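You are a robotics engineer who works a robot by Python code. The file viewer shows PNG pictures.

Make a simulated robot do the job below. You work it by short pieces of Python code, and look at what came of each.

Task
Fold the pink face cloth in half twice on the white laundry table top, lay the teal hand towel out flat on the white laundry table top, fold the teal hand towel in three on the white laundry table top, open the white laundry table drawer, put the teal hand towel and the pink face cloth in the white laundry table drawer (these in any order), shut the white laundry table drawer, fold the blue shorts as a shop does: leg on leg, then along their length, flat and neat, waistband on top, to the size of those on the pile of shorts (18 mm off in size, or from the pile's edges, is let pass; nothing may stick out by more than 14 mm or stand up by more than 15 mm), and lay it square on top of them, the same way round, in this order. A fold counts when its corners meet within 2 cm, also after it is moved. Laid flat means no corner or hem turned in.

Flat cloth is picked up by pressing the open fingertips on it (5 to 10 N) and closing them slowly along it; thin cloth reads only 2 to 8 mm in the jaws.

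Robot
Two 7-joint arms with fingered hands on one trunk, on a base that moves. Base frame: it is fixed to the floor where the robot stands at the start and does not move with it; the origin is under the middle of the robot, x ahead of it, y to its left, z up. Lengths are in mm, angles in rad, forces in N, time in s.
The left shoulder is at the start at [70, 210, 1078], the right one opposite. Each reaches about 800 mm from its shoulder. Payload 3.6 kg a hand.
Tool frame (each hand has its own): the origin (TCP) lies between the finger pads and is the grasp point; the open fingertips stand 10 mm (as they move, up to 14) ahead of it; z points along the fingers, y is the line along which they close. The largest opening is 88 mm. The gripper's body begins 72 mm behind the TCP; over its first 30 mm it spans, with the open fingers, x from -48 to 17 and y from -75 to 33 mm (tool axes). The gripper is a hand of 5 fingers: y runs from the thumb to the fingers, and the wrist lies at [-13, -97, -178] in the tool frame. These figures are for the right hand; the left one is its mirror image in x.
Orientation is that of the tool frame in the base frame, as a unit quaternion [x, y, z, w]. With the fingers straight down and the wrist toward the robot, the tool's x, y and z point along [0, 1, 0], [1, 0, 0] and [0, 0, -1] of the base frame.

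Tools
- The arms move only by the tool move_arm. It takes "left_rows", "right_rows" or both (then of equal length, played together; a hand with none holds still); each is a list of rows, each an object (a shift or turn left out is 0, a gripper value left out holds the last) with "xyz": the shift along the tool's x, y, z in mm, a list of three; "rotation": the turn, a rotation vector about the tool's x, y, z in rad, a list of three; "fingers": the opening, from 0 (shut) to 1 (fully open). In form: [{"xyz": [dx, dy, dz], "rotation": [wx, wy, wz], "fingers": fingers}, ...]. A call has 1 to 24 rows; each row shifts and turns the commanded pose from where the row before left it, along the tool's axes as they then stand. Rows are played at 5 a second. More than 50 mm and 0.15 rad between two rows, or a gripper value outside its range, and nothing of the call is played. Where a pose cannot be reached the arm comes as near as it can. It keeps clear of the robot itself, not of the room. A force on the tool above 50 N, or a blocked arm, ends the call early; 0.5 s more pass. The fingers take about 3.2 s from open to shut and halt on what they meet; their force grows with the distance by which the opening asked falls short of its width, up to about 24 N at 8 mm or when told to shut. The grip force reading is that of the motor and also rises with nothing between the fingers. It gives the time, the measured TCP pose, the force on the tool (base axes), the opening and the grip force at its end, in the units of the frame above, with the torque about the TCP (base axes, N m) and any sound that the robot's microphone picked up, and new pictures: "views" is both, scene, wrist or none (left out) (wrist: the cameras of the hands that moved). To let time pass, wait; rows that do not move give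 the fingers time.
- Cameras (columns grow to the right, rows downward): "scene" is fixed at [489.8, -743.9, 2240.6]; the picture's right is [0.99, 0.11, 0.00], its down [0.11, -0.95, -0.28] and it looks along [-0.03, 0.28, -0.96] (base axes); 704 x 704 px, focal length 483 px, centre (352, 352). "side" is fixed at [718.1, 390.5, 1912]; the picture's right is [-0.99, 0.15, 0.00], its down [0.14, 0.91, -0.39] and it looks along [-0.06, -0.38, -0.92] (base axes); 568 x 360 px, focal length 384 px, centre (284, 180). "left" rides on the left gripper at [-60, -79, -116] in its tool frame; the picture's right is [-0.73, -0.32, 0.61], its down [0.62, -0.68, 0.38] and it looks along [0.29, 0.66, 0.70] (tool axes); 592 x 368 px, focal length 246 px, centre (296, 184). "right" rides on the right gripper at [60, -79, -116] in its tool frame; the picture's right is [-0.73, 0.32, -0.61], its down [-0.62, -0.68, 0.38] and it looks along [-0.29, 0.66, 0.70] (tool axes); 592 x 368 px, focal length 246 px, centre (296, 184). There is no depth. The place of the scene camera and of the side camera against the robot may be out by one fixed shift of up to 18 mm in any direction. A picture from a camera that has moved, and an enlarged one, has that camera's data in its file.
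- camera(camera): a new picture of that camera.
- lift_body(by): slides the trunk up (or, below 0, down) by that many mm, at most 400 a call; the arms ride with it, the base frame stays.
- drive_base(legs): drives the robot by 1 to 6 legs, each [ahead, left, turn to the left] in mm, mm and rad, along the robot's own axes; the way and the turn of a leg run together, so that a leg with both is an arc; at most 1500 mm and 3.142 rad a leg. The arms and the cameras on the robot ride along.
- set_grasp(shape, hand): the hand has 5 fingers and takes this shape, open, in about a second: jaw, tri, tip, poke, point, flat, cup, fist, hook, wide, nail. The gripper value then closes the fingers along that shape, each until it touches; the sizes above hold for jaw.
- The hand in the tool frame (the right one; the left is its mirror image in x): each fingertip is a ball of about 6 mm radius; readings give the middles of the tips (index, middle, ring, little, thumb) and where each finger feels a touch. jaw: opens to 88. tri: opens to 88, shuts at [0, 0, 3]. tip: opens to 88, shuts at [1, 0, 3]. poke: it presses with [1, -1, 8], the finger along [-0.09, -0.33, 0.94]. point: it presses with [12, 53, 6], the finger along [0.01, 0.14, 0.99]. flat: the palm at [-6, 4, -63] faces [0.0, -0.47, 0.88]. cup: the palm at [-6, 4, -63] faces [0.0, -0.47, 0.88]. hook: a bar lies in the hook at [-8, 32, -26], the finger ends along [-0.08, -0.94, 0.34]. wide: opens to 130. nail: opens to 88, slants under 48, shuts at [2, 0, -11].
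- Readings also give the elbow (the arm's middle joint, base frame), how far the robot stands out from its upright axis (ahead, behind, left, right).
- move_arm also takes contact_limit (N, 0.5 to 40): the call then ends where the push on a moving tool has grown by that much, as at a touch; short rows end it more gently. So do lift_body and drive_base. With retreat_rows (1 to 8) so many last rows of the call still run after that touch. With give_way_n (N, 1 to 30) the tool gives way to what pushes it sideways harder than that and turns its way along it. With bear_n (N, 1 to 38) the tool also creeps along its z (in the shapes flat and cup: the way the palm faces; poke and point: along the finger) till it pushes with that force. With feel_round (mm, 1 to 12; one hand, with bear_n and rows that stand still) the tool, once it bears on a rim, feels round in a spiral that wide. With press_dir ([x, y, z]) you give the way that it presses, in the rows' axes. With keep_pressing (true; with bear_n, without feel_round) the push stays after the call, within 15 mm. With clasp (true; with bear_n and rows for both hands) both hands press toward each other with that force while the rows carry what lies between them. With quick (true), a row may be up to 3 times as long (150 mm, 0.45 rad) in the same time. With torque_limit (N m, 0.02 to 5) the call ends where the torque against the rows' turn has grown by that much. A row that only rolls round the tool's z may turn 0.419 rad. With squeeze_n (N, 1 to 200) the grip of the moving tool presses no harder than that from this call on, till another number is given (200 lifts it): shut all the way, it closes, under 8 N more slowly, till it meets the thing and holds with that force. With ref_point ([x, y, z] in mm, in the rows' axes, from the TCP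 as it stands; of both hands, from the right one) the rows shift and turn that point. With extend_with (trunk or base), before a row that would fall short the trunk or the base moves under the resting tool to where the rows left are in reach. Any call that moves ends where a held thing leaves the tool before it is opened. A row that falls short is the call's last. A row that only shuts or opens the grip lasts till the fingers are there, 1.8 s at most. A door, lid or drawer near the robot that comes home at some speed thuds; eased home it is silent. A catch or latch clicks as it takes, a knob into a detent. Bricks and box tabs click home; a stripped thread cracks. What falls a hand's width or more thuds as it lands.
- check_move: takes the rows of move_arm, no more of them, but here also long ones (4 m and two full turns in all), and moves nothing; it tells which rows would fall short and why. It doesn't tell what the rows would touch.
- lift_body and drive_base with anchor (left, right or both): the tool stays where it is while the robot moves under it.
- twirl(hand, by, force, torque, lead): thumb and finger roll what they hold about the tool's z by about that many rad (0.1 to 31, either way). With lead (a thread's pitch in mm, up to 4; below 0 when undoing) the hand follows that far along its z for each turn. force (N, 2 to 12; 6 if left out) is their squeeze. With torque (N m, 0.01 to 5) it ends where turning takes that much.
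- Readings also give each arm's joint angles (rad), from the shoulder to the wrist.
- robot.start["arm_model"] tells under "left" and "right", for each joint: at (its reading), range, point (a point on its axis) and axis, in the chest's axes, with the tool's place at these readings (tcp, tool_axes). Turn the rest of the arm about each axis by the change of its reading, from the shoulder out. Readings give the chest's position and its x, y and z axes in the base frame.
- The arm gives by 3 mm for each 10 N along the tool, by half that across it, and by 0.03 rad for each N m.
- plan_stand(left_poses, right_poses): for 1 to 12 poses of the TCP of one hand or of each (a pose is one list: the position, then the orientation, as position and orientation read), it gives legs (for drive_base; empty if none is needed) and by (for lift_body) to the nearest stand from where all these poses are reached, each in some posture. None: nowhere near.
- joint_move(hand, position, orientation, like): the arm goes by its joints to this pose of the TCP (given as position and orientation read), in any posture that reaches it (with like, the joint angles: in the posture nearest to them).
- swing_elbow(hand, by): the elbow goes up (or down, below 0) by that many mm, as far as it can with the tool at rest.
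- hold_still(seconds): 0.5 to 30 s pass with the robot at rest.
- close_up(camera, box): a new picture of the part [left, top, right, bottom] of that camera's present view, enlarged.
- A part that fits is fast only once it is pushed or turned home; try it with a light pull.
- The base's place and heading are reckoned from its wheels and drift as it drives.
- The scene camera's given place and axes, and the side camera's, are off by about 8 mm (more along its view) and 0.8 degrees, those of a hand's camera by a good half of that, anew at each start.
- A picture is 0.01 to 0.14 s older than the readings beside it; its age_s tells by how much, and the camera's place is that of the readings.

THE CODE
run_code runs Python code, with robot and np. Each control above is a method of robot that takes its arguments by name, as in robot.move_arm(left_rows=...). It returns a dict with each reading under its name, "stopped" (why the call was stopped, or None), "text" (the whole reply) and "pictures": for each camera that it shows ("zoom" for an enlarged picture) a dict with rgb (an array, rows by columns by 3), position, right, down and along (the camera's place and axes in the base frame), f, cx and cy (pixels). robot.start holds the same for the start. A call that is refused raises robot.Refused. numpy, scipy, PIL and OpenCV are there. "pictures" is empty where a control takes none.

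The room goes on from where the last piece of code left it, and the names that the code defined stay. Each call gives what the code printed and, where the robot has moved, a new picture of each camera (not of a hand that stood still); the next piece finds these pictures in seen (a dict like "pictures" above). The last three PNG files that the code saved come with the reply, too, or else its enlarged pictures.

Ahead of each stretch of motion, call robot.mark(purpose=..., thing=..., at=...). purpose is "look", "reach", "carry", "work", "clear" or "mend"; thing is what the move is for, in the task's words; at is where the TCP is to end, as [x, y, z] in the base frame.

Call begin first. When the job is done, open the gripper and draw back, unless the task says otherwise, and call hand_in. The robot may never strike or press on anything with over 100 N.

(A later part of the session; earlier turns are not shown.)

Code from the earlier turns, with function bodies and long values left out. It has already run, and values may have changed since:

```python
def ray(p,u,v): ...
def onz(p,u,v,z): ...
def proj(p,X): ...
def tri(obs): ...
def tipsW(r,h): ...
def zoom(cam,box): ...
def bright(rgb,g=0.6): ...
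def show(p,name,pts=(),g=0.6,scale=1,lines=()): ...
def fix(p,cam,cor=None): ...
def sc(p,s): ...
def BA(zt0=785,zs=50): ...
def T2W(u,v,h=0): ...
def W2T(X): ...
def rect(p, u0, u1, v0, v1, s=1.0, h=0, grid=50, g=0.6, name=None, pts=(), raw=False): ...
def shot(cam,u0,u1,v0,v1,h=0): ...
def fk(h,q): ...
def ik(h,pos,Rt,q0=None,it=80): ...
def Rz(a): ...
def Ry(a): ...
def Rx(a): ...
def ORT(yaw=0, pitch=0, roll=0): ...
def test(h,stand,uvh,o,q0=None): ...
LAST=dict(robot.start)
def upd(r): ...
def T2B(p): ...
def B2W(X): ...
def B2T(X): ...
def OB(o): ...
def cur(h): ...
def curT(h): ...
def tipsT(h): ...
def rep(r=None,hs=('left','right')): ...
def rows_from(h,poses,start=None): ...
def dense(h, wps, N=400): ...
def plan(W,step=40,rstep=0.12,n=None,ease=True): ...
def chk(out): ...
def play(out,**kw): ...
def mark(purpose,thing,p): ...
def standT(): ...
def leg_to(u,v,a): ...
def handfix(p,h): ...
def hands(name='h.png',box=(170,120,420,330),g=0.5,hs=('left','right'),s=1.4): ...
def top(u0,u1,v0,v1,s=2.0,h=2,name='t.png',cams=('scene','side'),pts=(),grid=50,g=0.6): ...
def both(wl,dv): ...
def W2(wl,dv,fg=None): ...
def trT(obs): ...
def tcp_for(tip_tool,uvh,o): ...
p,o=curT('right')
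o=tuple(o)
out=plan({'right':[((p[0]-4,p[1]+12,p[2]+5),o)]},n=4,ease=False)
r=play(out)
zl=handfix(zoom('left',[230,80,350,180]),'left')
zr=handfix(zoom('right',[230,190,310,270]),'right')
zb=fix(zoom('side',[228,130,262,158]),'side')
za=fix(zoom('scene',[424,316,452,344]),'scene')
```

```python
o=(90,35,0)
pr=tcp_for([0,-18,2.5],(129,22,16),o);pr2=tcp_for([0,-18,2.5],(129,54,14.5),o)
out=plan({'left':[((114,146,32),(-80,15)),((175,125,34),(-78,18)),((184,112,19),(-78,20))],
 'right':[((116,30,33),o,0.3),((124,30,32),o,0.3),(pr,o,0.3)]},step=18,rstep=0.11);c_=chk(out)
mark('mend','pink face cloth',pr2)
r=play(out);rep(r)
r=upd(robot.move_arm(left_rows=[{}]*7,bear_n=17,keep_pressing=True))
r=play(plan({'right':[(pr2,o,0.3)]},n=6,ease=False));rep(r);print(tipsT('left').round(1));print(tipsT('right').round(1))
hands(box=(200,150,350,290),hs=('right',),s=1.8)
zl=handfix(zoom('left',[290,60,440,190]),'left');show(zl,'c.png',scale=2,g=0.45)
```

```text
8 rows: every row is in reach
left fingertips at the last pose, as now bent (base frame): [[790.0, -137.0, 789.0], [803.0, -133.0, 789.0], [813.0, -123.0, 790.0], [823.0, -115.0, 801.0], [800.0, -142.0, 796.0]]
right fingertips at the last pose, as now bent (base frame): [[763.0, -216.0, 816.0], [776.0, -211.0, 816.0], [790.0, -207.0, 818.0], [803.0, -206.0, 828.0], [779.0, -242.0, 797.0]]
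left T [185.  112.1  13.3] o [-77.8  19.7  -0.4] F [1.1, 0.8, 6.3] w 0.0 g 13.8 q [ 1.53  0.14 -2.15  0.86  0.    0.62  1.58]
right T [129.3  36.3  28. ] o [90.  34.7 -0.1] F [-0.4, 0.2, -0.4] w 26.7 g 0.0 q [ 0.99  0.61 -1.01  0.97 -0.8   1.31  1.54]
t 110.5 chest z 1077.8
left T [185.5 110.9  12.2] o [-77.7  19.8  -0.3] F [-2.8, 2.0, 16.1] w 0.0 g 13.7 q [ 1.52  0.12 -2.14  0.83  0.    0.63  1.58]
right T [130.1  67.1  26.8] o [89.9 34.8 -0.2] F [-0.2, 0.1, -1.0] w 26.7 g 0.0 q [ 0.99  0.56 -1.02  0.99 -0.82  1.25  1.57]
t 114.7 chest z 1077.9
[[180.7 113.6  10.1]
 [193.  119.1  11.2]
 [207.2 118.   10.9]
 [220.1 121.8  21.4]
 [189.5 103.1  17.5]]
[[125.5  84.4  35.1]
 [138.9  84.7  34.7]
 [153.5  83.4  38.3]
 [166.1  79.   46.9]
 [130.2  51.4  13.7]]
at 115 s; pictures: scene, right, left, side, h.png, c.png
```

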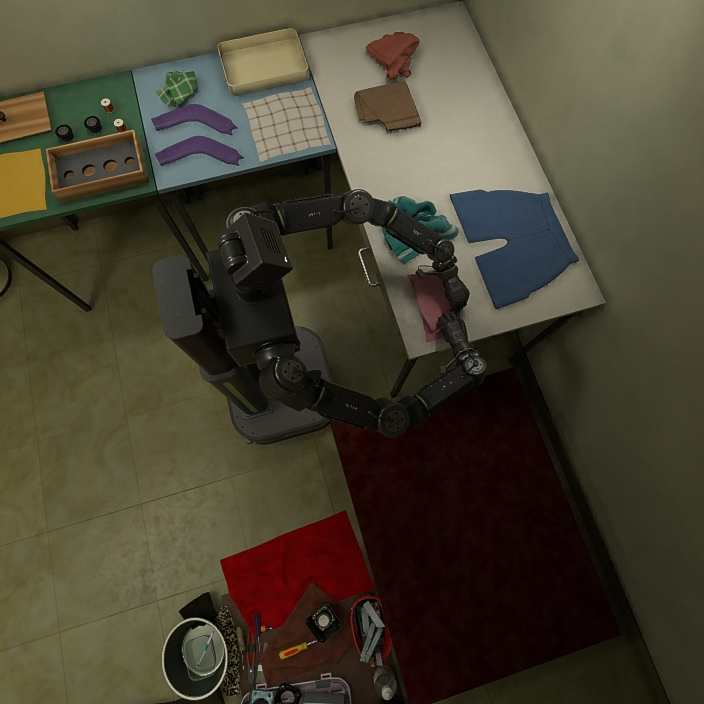

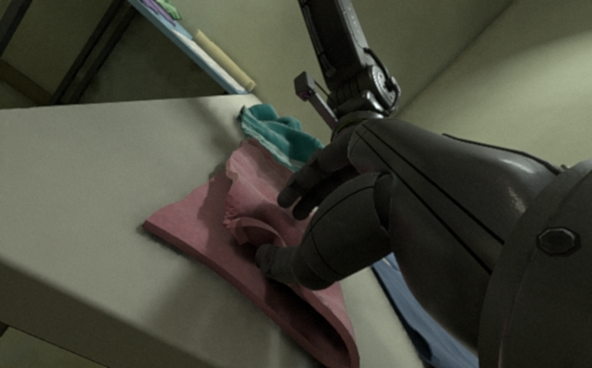

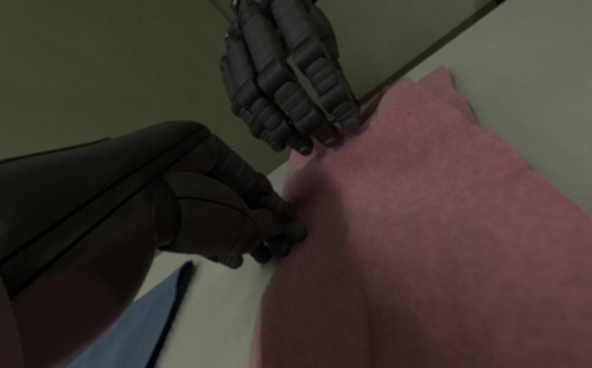

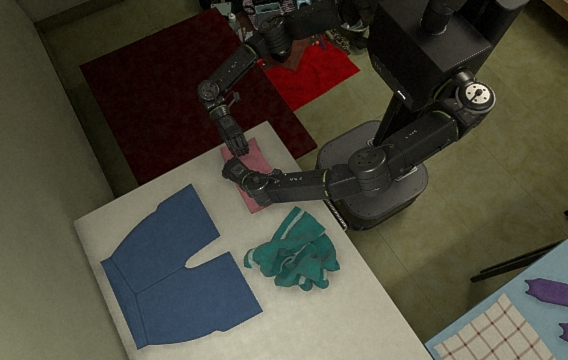

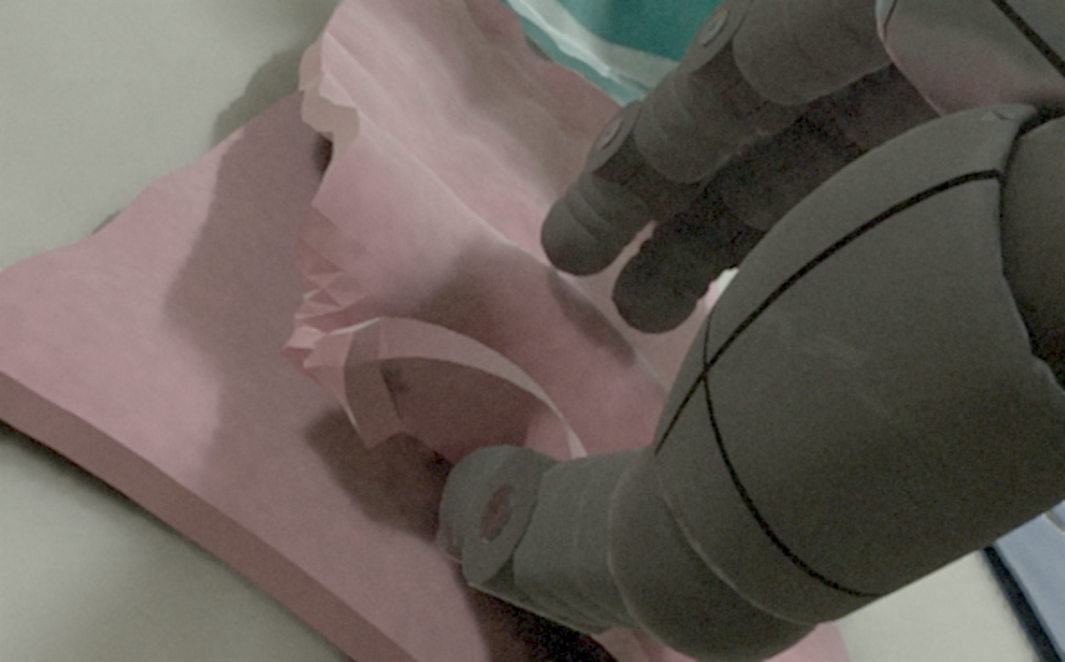

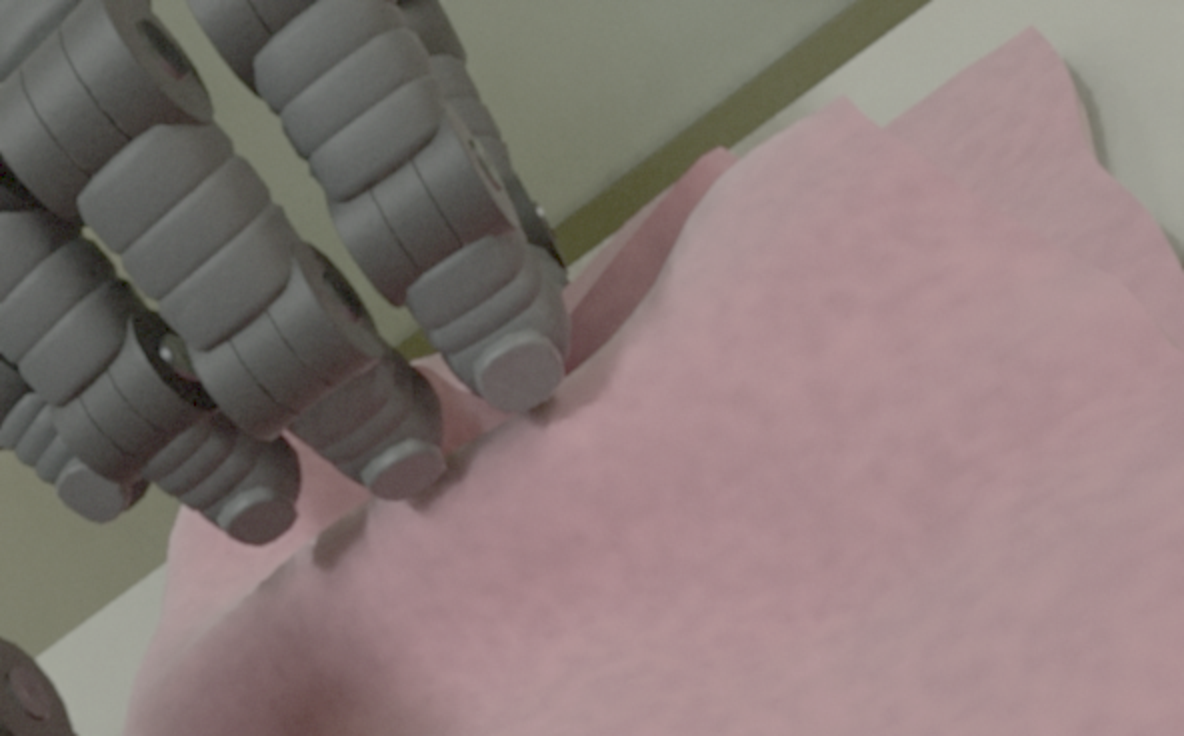

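```python
o=(90,35,0)
p3=tcp_for([0,-8,2.5],(128,59,16),o)
mark('mend','pink face cloth',(100,50,26))
out=plan({'right':[(p3,o)]},n=5,ease=False)
for i,row in enumerate(out['right_rows']): row['fingers']=[0.24,0.18,0.12,0.06,0][i]
out['right_rows']+=[{}]*4
r=play(out,squeeze_n=4);rep(r,['right'])
hands(box=(200,150,350,290),hs=('right',),s=1.8,name='h0.png')
p,o=curT('right');o=tuple(o)
r=play(plan({'right':[((p[0]-6,p[1]-6,p[2]+4),o),((p[0]-34,p[1]-22,p[2]+4),o)]},n=10,ease=False),contact_limit=8);rep(r);print(tipsT('right').round(1))
hands(box=(200,150,350,290),hs=('right',),s=1.8)
zl=handfix(zoom('left',[340,40,470,150]),'left');show(zl,'c.png',scale=2,g=0.45)
```

```text
right T [127.7  63.5  23.2] o [90.1 34.9  0.5] F [-0.1, 0.3, -0.3] w 0.0 g 4.4 q [ 0.99  0.56 -1.02  0.97 -0.81  1.27  1.56]
t 117.5 chest z 1077.9
left T [185.4 110.6  12.2] o [-77.7  19.8  -0.5] F [-2.9, 1.0, 16.1] w 0.0 g 13.7 q [ 1.52  0.12 -2.14  0.83  0.    0.63  1.58]
right T [94.3 42.  26.7] o [90.1 34.9  0.3] F [1.1, 2.8, -0.6] w 0.0 g 4.3 q [ 0.91  0.71 -1.    1.19 -0.79  1.22  1.59]
t 120.5 chest z 1077.9
[[ 89.1  46.6  25.3]
 [104.   47.8  24.3]
 [116.8  40.1  25.3]
 [130.7  36.7  33.8]
 [ 93.8  37.3  19.6]]
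at 121 s; pictures: scene, right, side, h0.png, h.png, c.png
```

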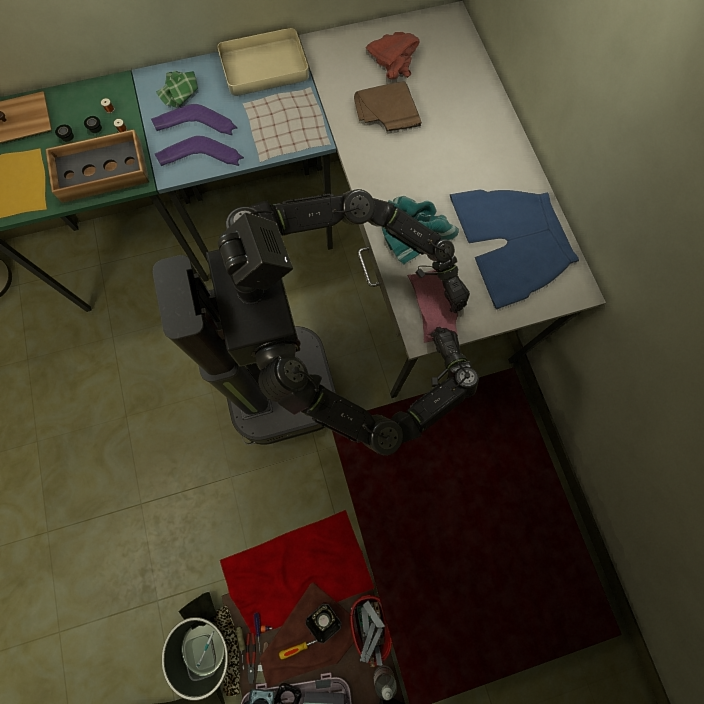

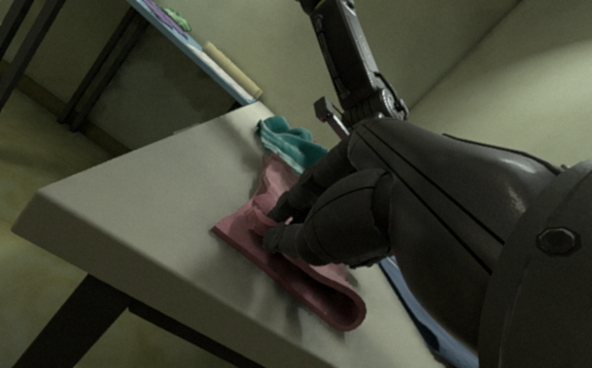

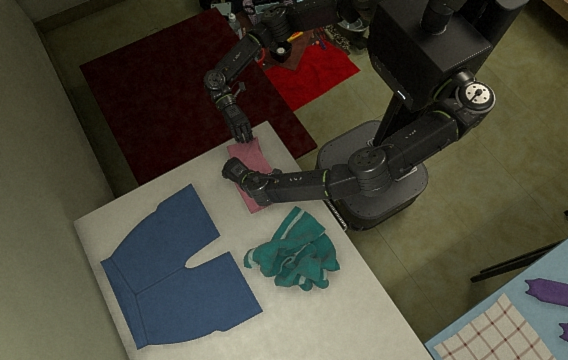

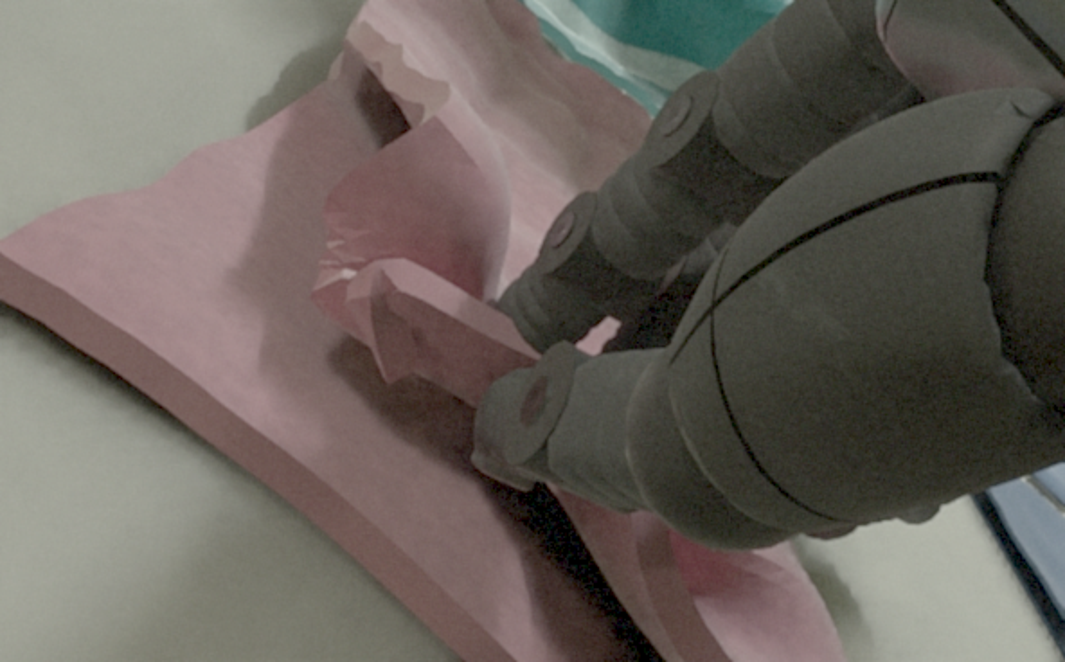

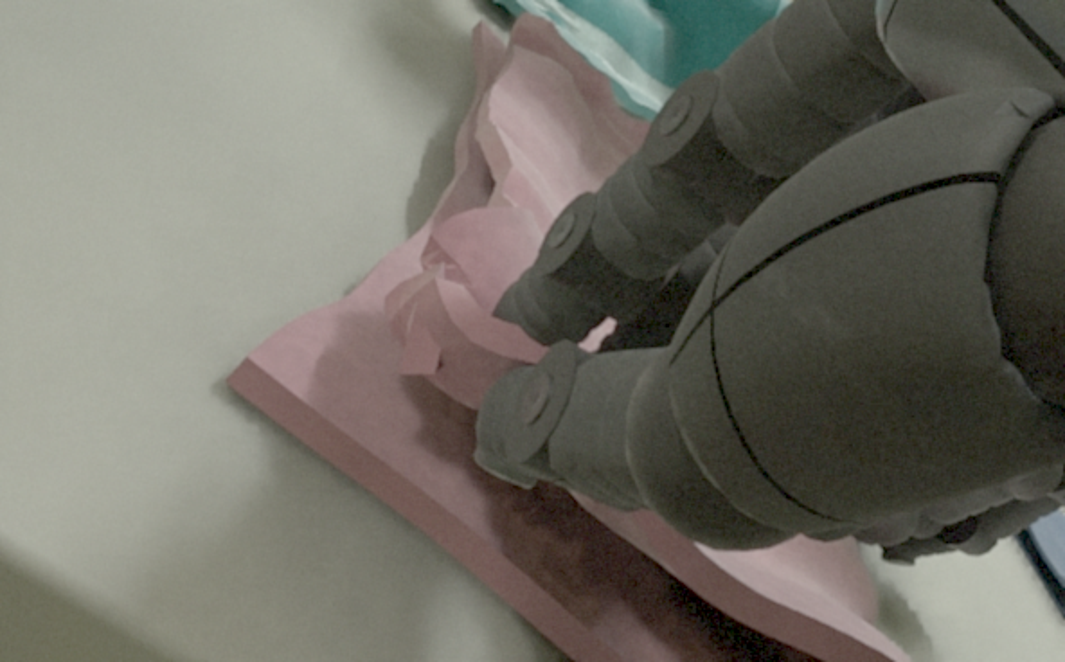

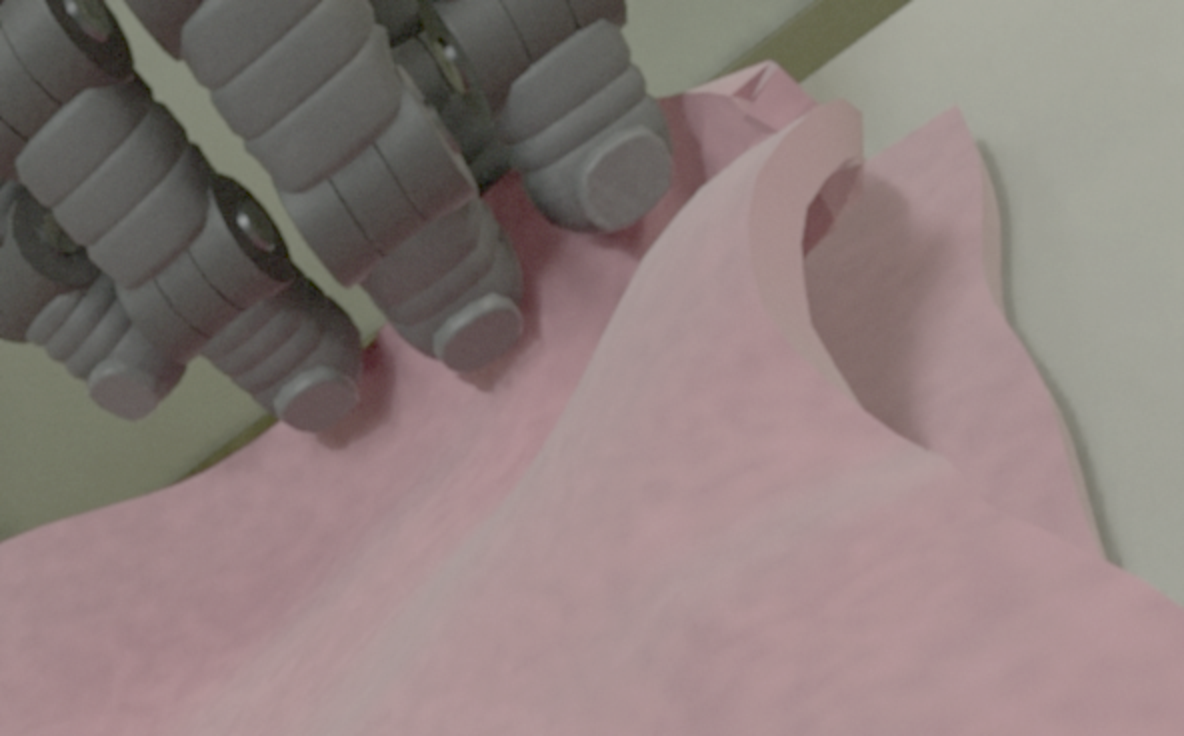

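```python
p,o=curT('right');o=tuple(o)
r=play(plan({'right':[((p[0]-21,p[1]-5,p[2]),o)]},n=8,ease=False),contact_limit=8);rep(r);print(tipsT('right').round(1))
hands(box=(200,150,350,290),hs=('right',),s=1.8)
zl=handfix(zoom('left',[360,30,490,140]),'left');show(zl,'c.png',scale=2,g=0.45)
```

```text
left T [184.  108.8  12.3] o [-77.9  19.9  -0.4] F [-4.7, -4.1, 17.1] w 0.0 g 13.5 q [ 1.52  0.12 -2.14  0.83  0.01  0.63  1.58]
right T [74.4 37.5 26.4] o [90.2 35.1  0.1] F [5.9, 8.0, -1.4] w 0.0 g 4.5 q [ 0.86  0.78 -1.    1.31 -0.78  1.18  1.6 ]
t 125.3 chest z 1077.9
[[ 69.2  42.1  25. ]
 [ 84.6  43.2  24.8]
 [ 96.9  35.6  25.1]
 [110.7  32.1  33.6]
 [ 73.9  32.8  19.3]]
at 126 s; pictures: scene, right, side, h.png, c.png
```

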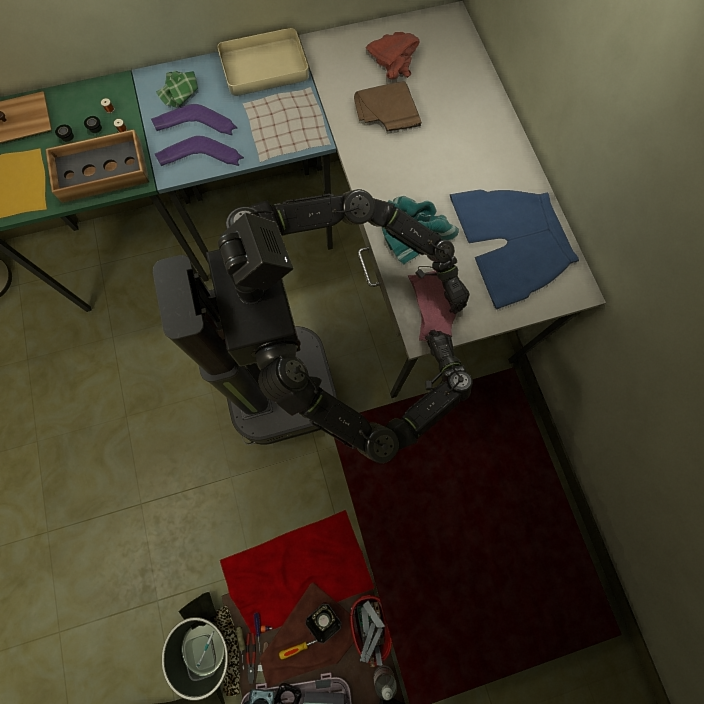

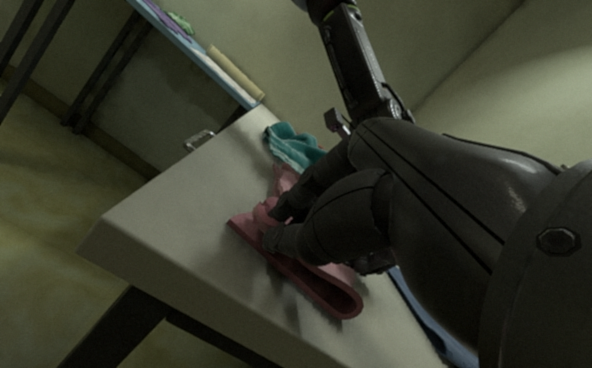

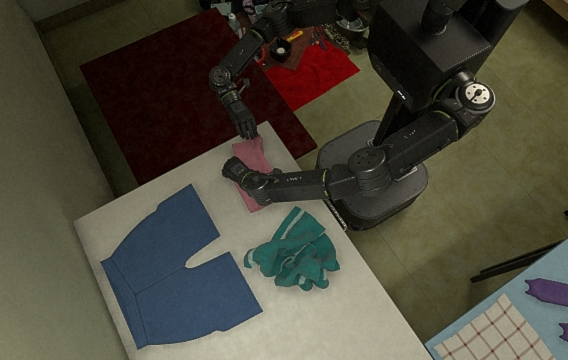

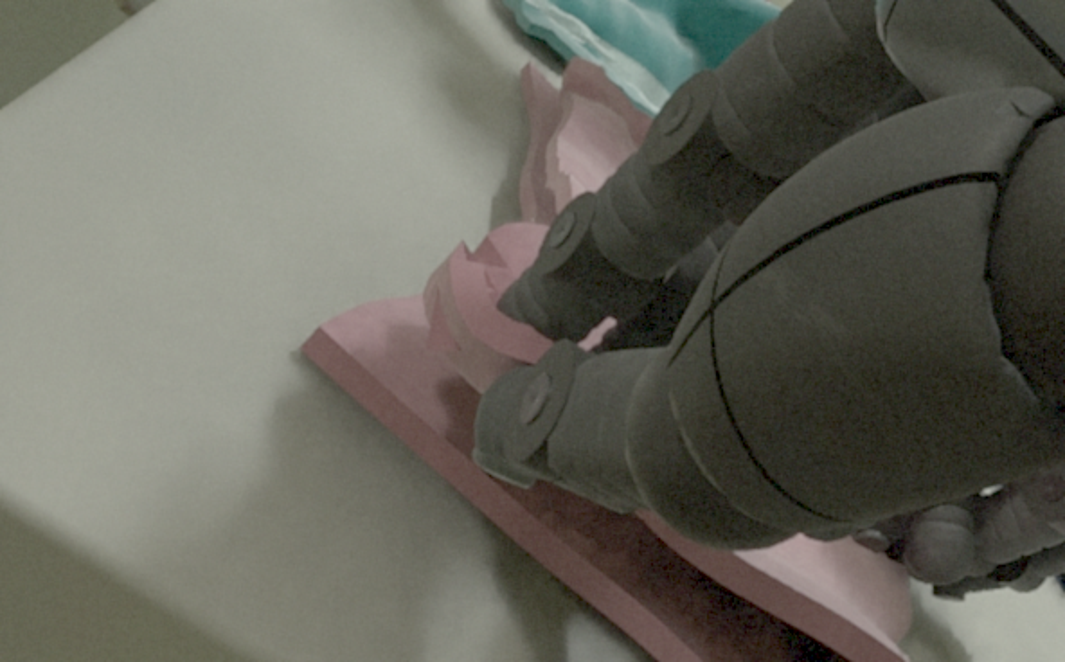

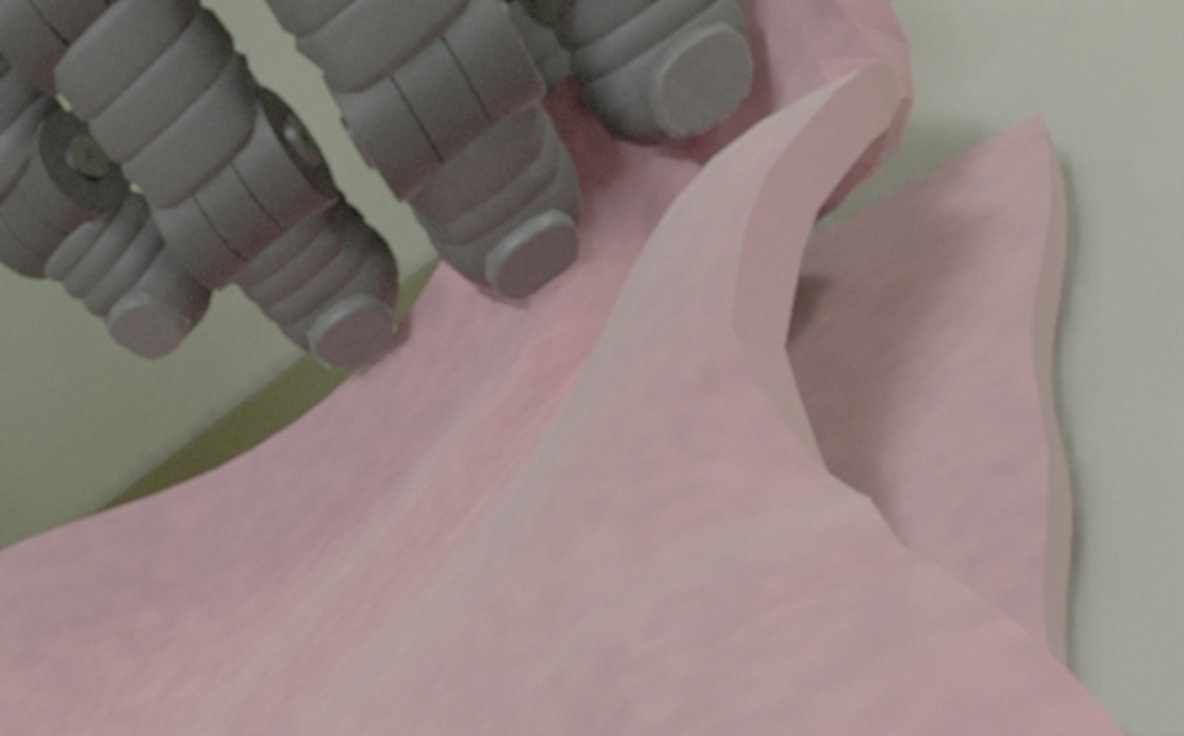

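```python
p,o=curT('right');o=tuple(o)
out=plan({'right':[((p[0]+16,p[1]+5,p[2]),o)]},n=3,ease=False)
r=play(out);rep(r,['right'])
r=upd(robot.move_arm(right_rows=[{'fingers':0}]*3,squeeze_n=1.5));rep(r,['right']);print(LAST['right_fingertips'])
hands(box=(200,150,350,290),hs=('right',),s=1.8,name='h0.png')
p,o=curT('right');o=tuple(o)
r=play(plan({'right':[((p[0]-12,p[1]-2,p[2]),o)]},n=6,ease=False),contact_limit=5);rep(r,['right']);print(LAST['right_fingertips'])
hands(box=(200,150,350,290),hs=('right',),s=1.8)
zl=handfix(zoom('left',[360,30,490,140]),'left');show(zl,'c.png',scale=2,g=0.45)
```

```text
right T [88.2 41.1 26.3] o [90.2 35.1  0.3] F [-0.5, 1.0, -1.0] w 0.0 g 3.6 q [ 0.9   0.73 -1.    1.23 -0.78  1.21  1.59]
t 129.0 chest z 1077.9
right T [88.5 41.4 26.5] o [90.2 35.1  0.3] F [-0.2, 0.9, -1.1] w 0.0 g 1.9 q [ 0.9   0.73 -1.    1.23 -0.78  1.21  1.59]
t 130.1 chest z 1077.9
[[5.6, 3.8, 3.8], [-10.3, 2.8, 5.3], [-22.5, -2.4, -0.1], [-36.3, -0.4, -9.1], [-0.2, -9.0, 4.3]]
STOPPED: stopped in row 6 (right hand): the force on the tool changed by as much as was asked; the commanded pose now lies on the row's line, as far along as the tool got
right T [78.9 40.3 26. ] o [90.2 35.2  0.2] F [1.9, 3.6, -0.8] w 0.0 g 1.7 q [ 0.87  0.76 -1.    1.28 -0.78  1.18  1.6 ]
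t 132.7 chest z 1077.9
[[5.6, 3.8, 3.8], [-9.4, 4.6, 5.0], [-22.5, -2.4, -0.1], [-36.3, -0.4, -9.1], [-0.2, -9.0, 4.3]]
at 133 s; pictures: scene, right, side, h0.png, h.png, c.png
```

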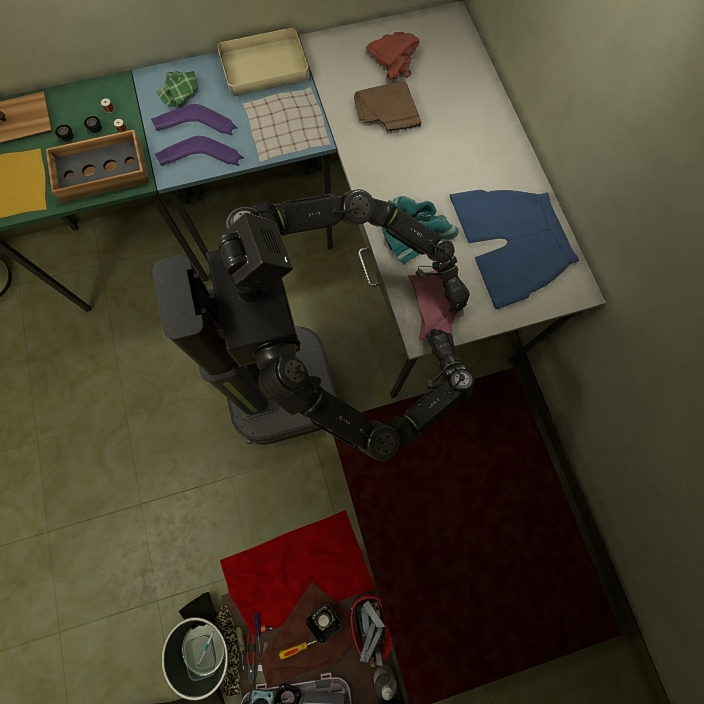

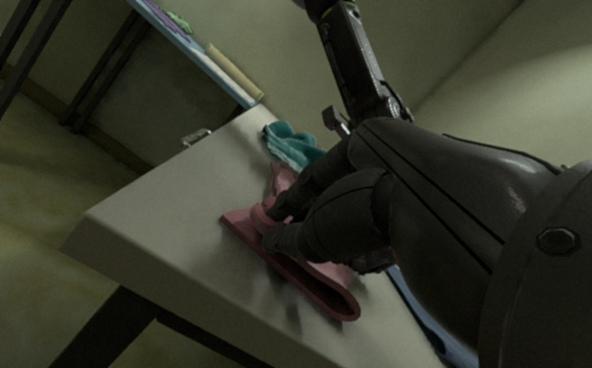

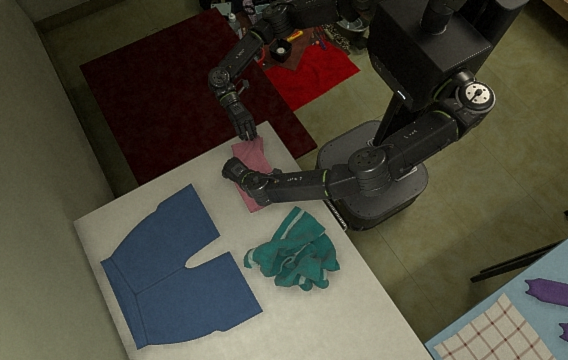

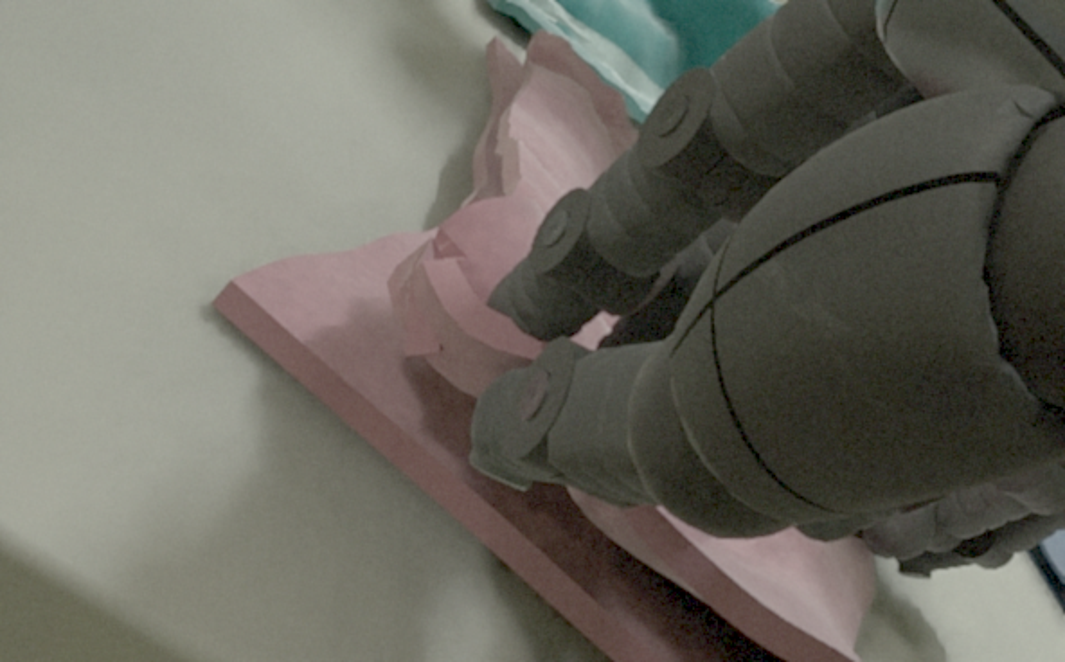

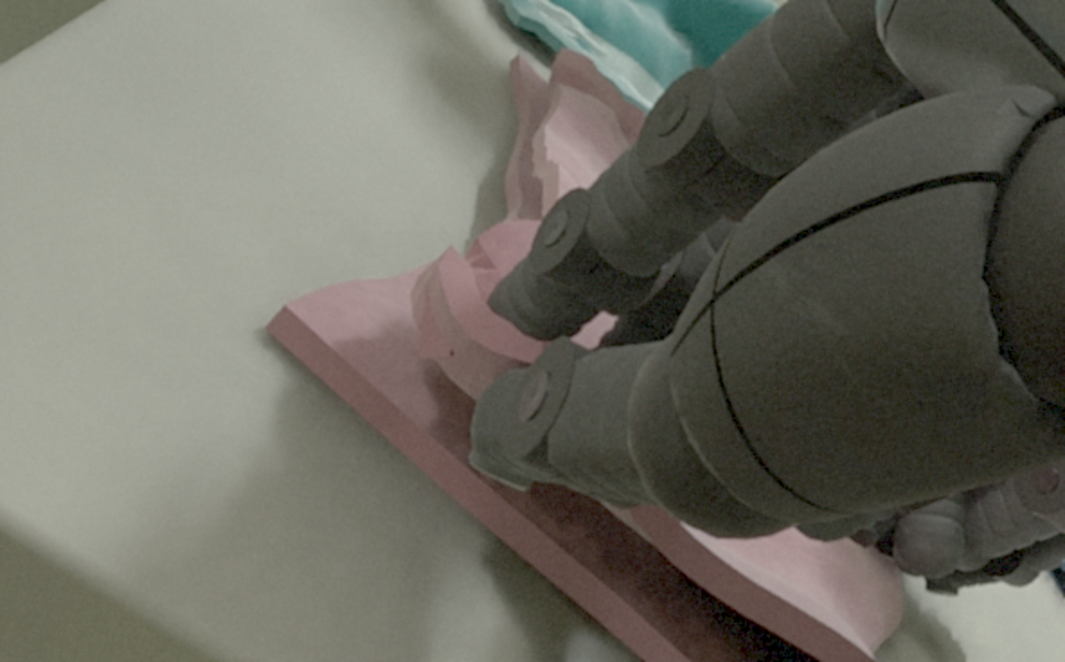

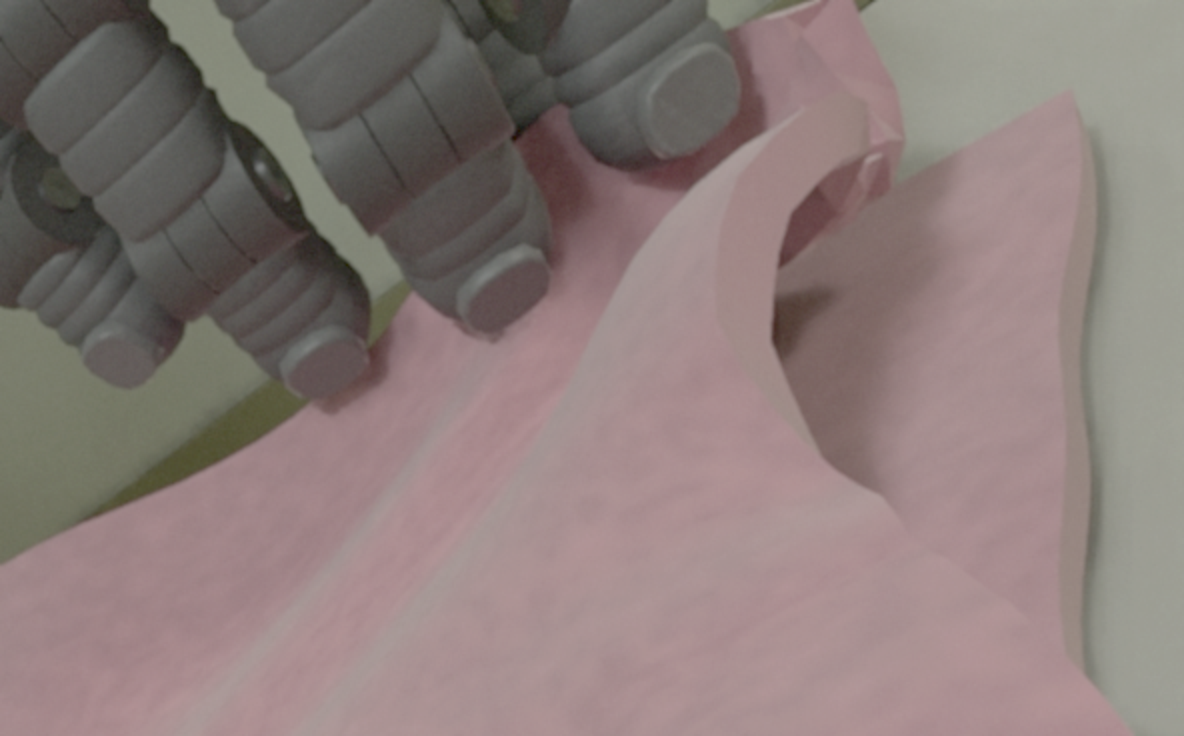

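```python
top(0,260,0,330,name='t.png',s=2.4)
zr=handfix(zoom('right',[200,170,320,270]),'right');show(zr,'a.png',scale=2.2,g=0.45)
za=fix(zoom('scene',[416,320,448,352]),'scene');show(za,'c.png',scale=1.3)
```

```text
at 137 s; pictures: t.png, a.png, c.png
```

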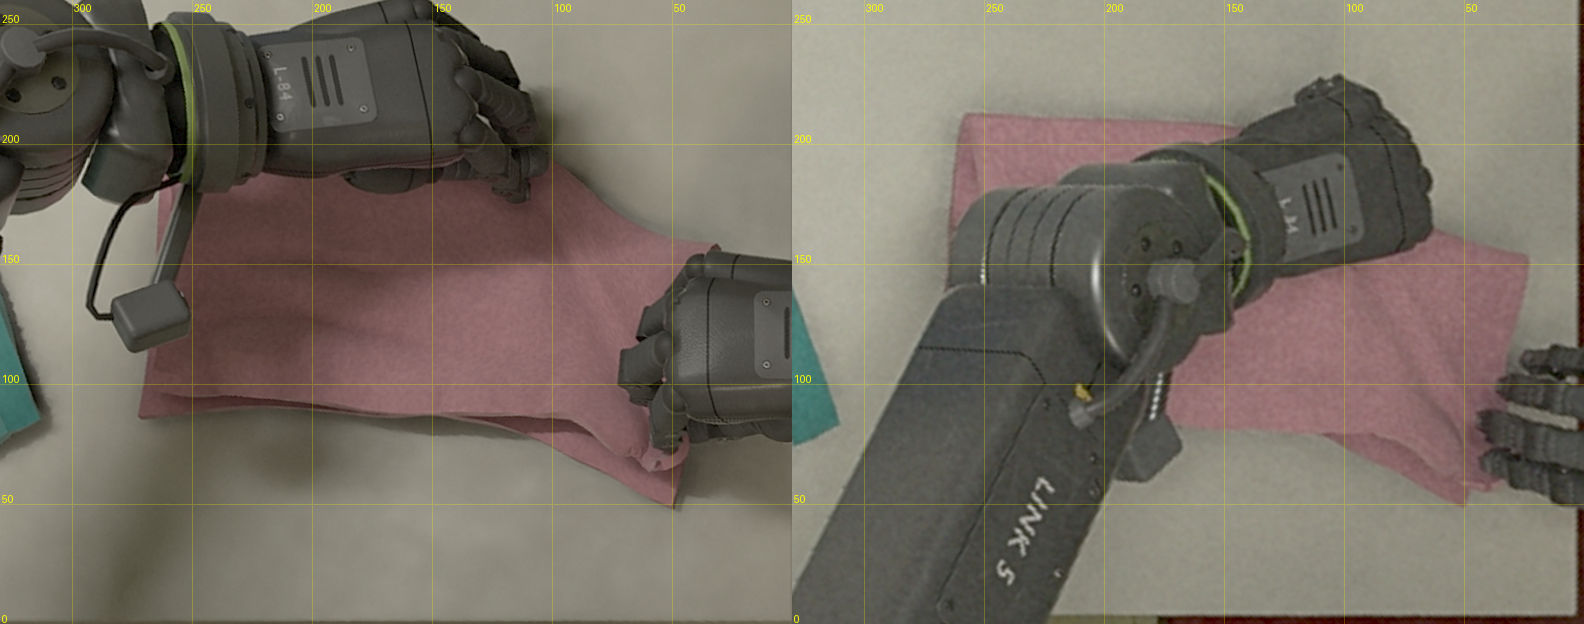

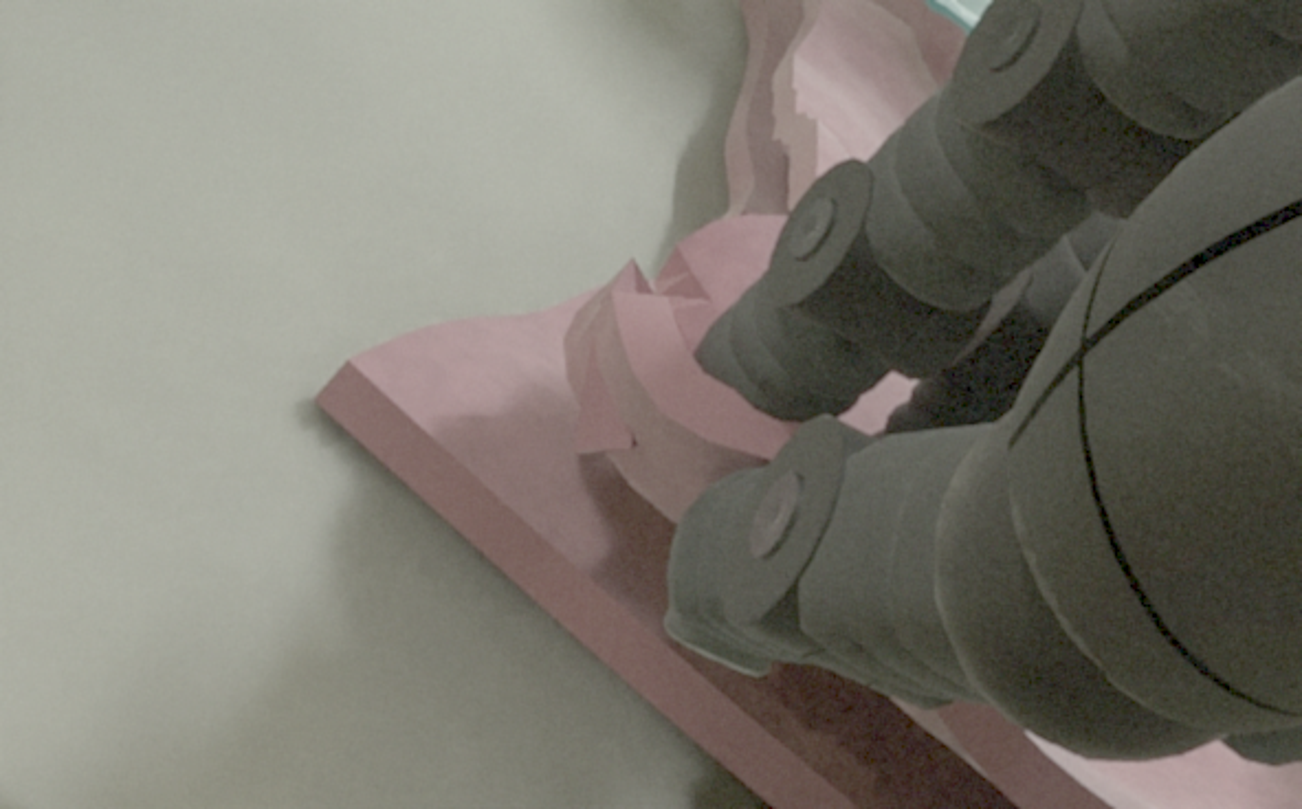

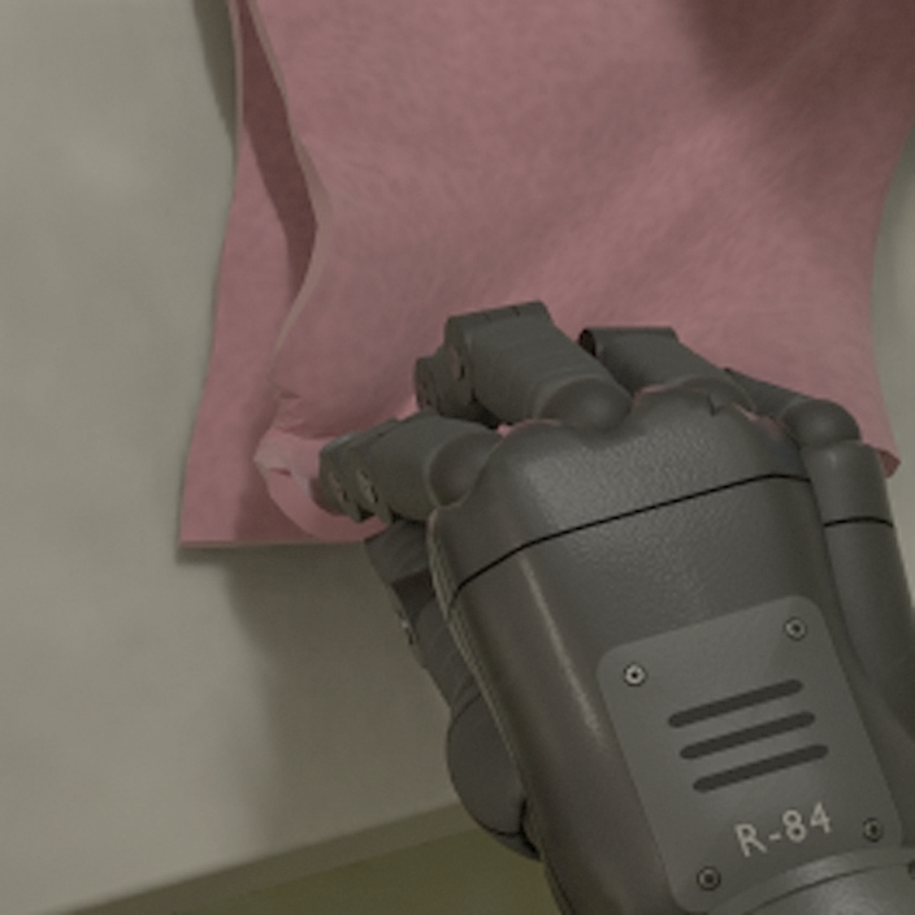

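```python
p,o=curT('right');o=tuple(o)
mark('mend','pink face cloth',(80,52,26))
r=play(plan({'right':[((101,52,26),o)]},n=4,ease=False))
r=upd(robot.move_arm(right_rows=[{'fingers':0.09}]+[{}]*4,squeeze_n=3));rep(r,['right']);print(LAST['right_fingertips'])
hands(box=(200,150,350,290),hs=('right',),s=1.8,name='h0.png')
p,o=curT('right');o=tuple(o)
r=play(plan({'right':[((p[0]-20,p[1]+1,p[2]),o)]},n=7,ease=False),contact_limit=6);rep(r,['right']);print(LAST['right_fingertips'])
hands(box=(200,150,350,290),hs=('right',),s=1.8)
zl=handfix(zoom('left',[360,30,490,140]),'left');show(zl,'c.png',scale=2,g=0.45)
```

```text
right T [100.7  51.7  26.2] o [90.2 35.1  0.3] F [-0.6, 0.3, -0.8] w 9.0 g 0.0 q [ 0.92  0.68 -1.01  1.16 -0.79  1.22  1.59]
t 139.8 chest z 1077.9
[[5.1, 9.6, 3.5], [-9.5, 10.0, 2.9], [-22.4, 9.4, 0.0], [-36.0, 11.9, -10.5], [0.0, -10.7, 1.9]]
right T [80.9 52.5 26.3] o [90.2 35.1  0.1] F [-0.2, 0.4, -1.3] w 9.0 g 0.0 q [ 0.88  0.74 -1.01  1.29 -0.79  1.16  1.62]
t 142.2 chest z 1077.9
[[5.1, 9.6, 3.5], [-9.5, 10.0, 2.9], [-22.4, 9.4, 0.0], [-36.0, 11.9, -10.5], [0.0, -10.7, 1.9]]
at 143 s; pictures: scene, right, side, h0.png, h.png, c.png
```

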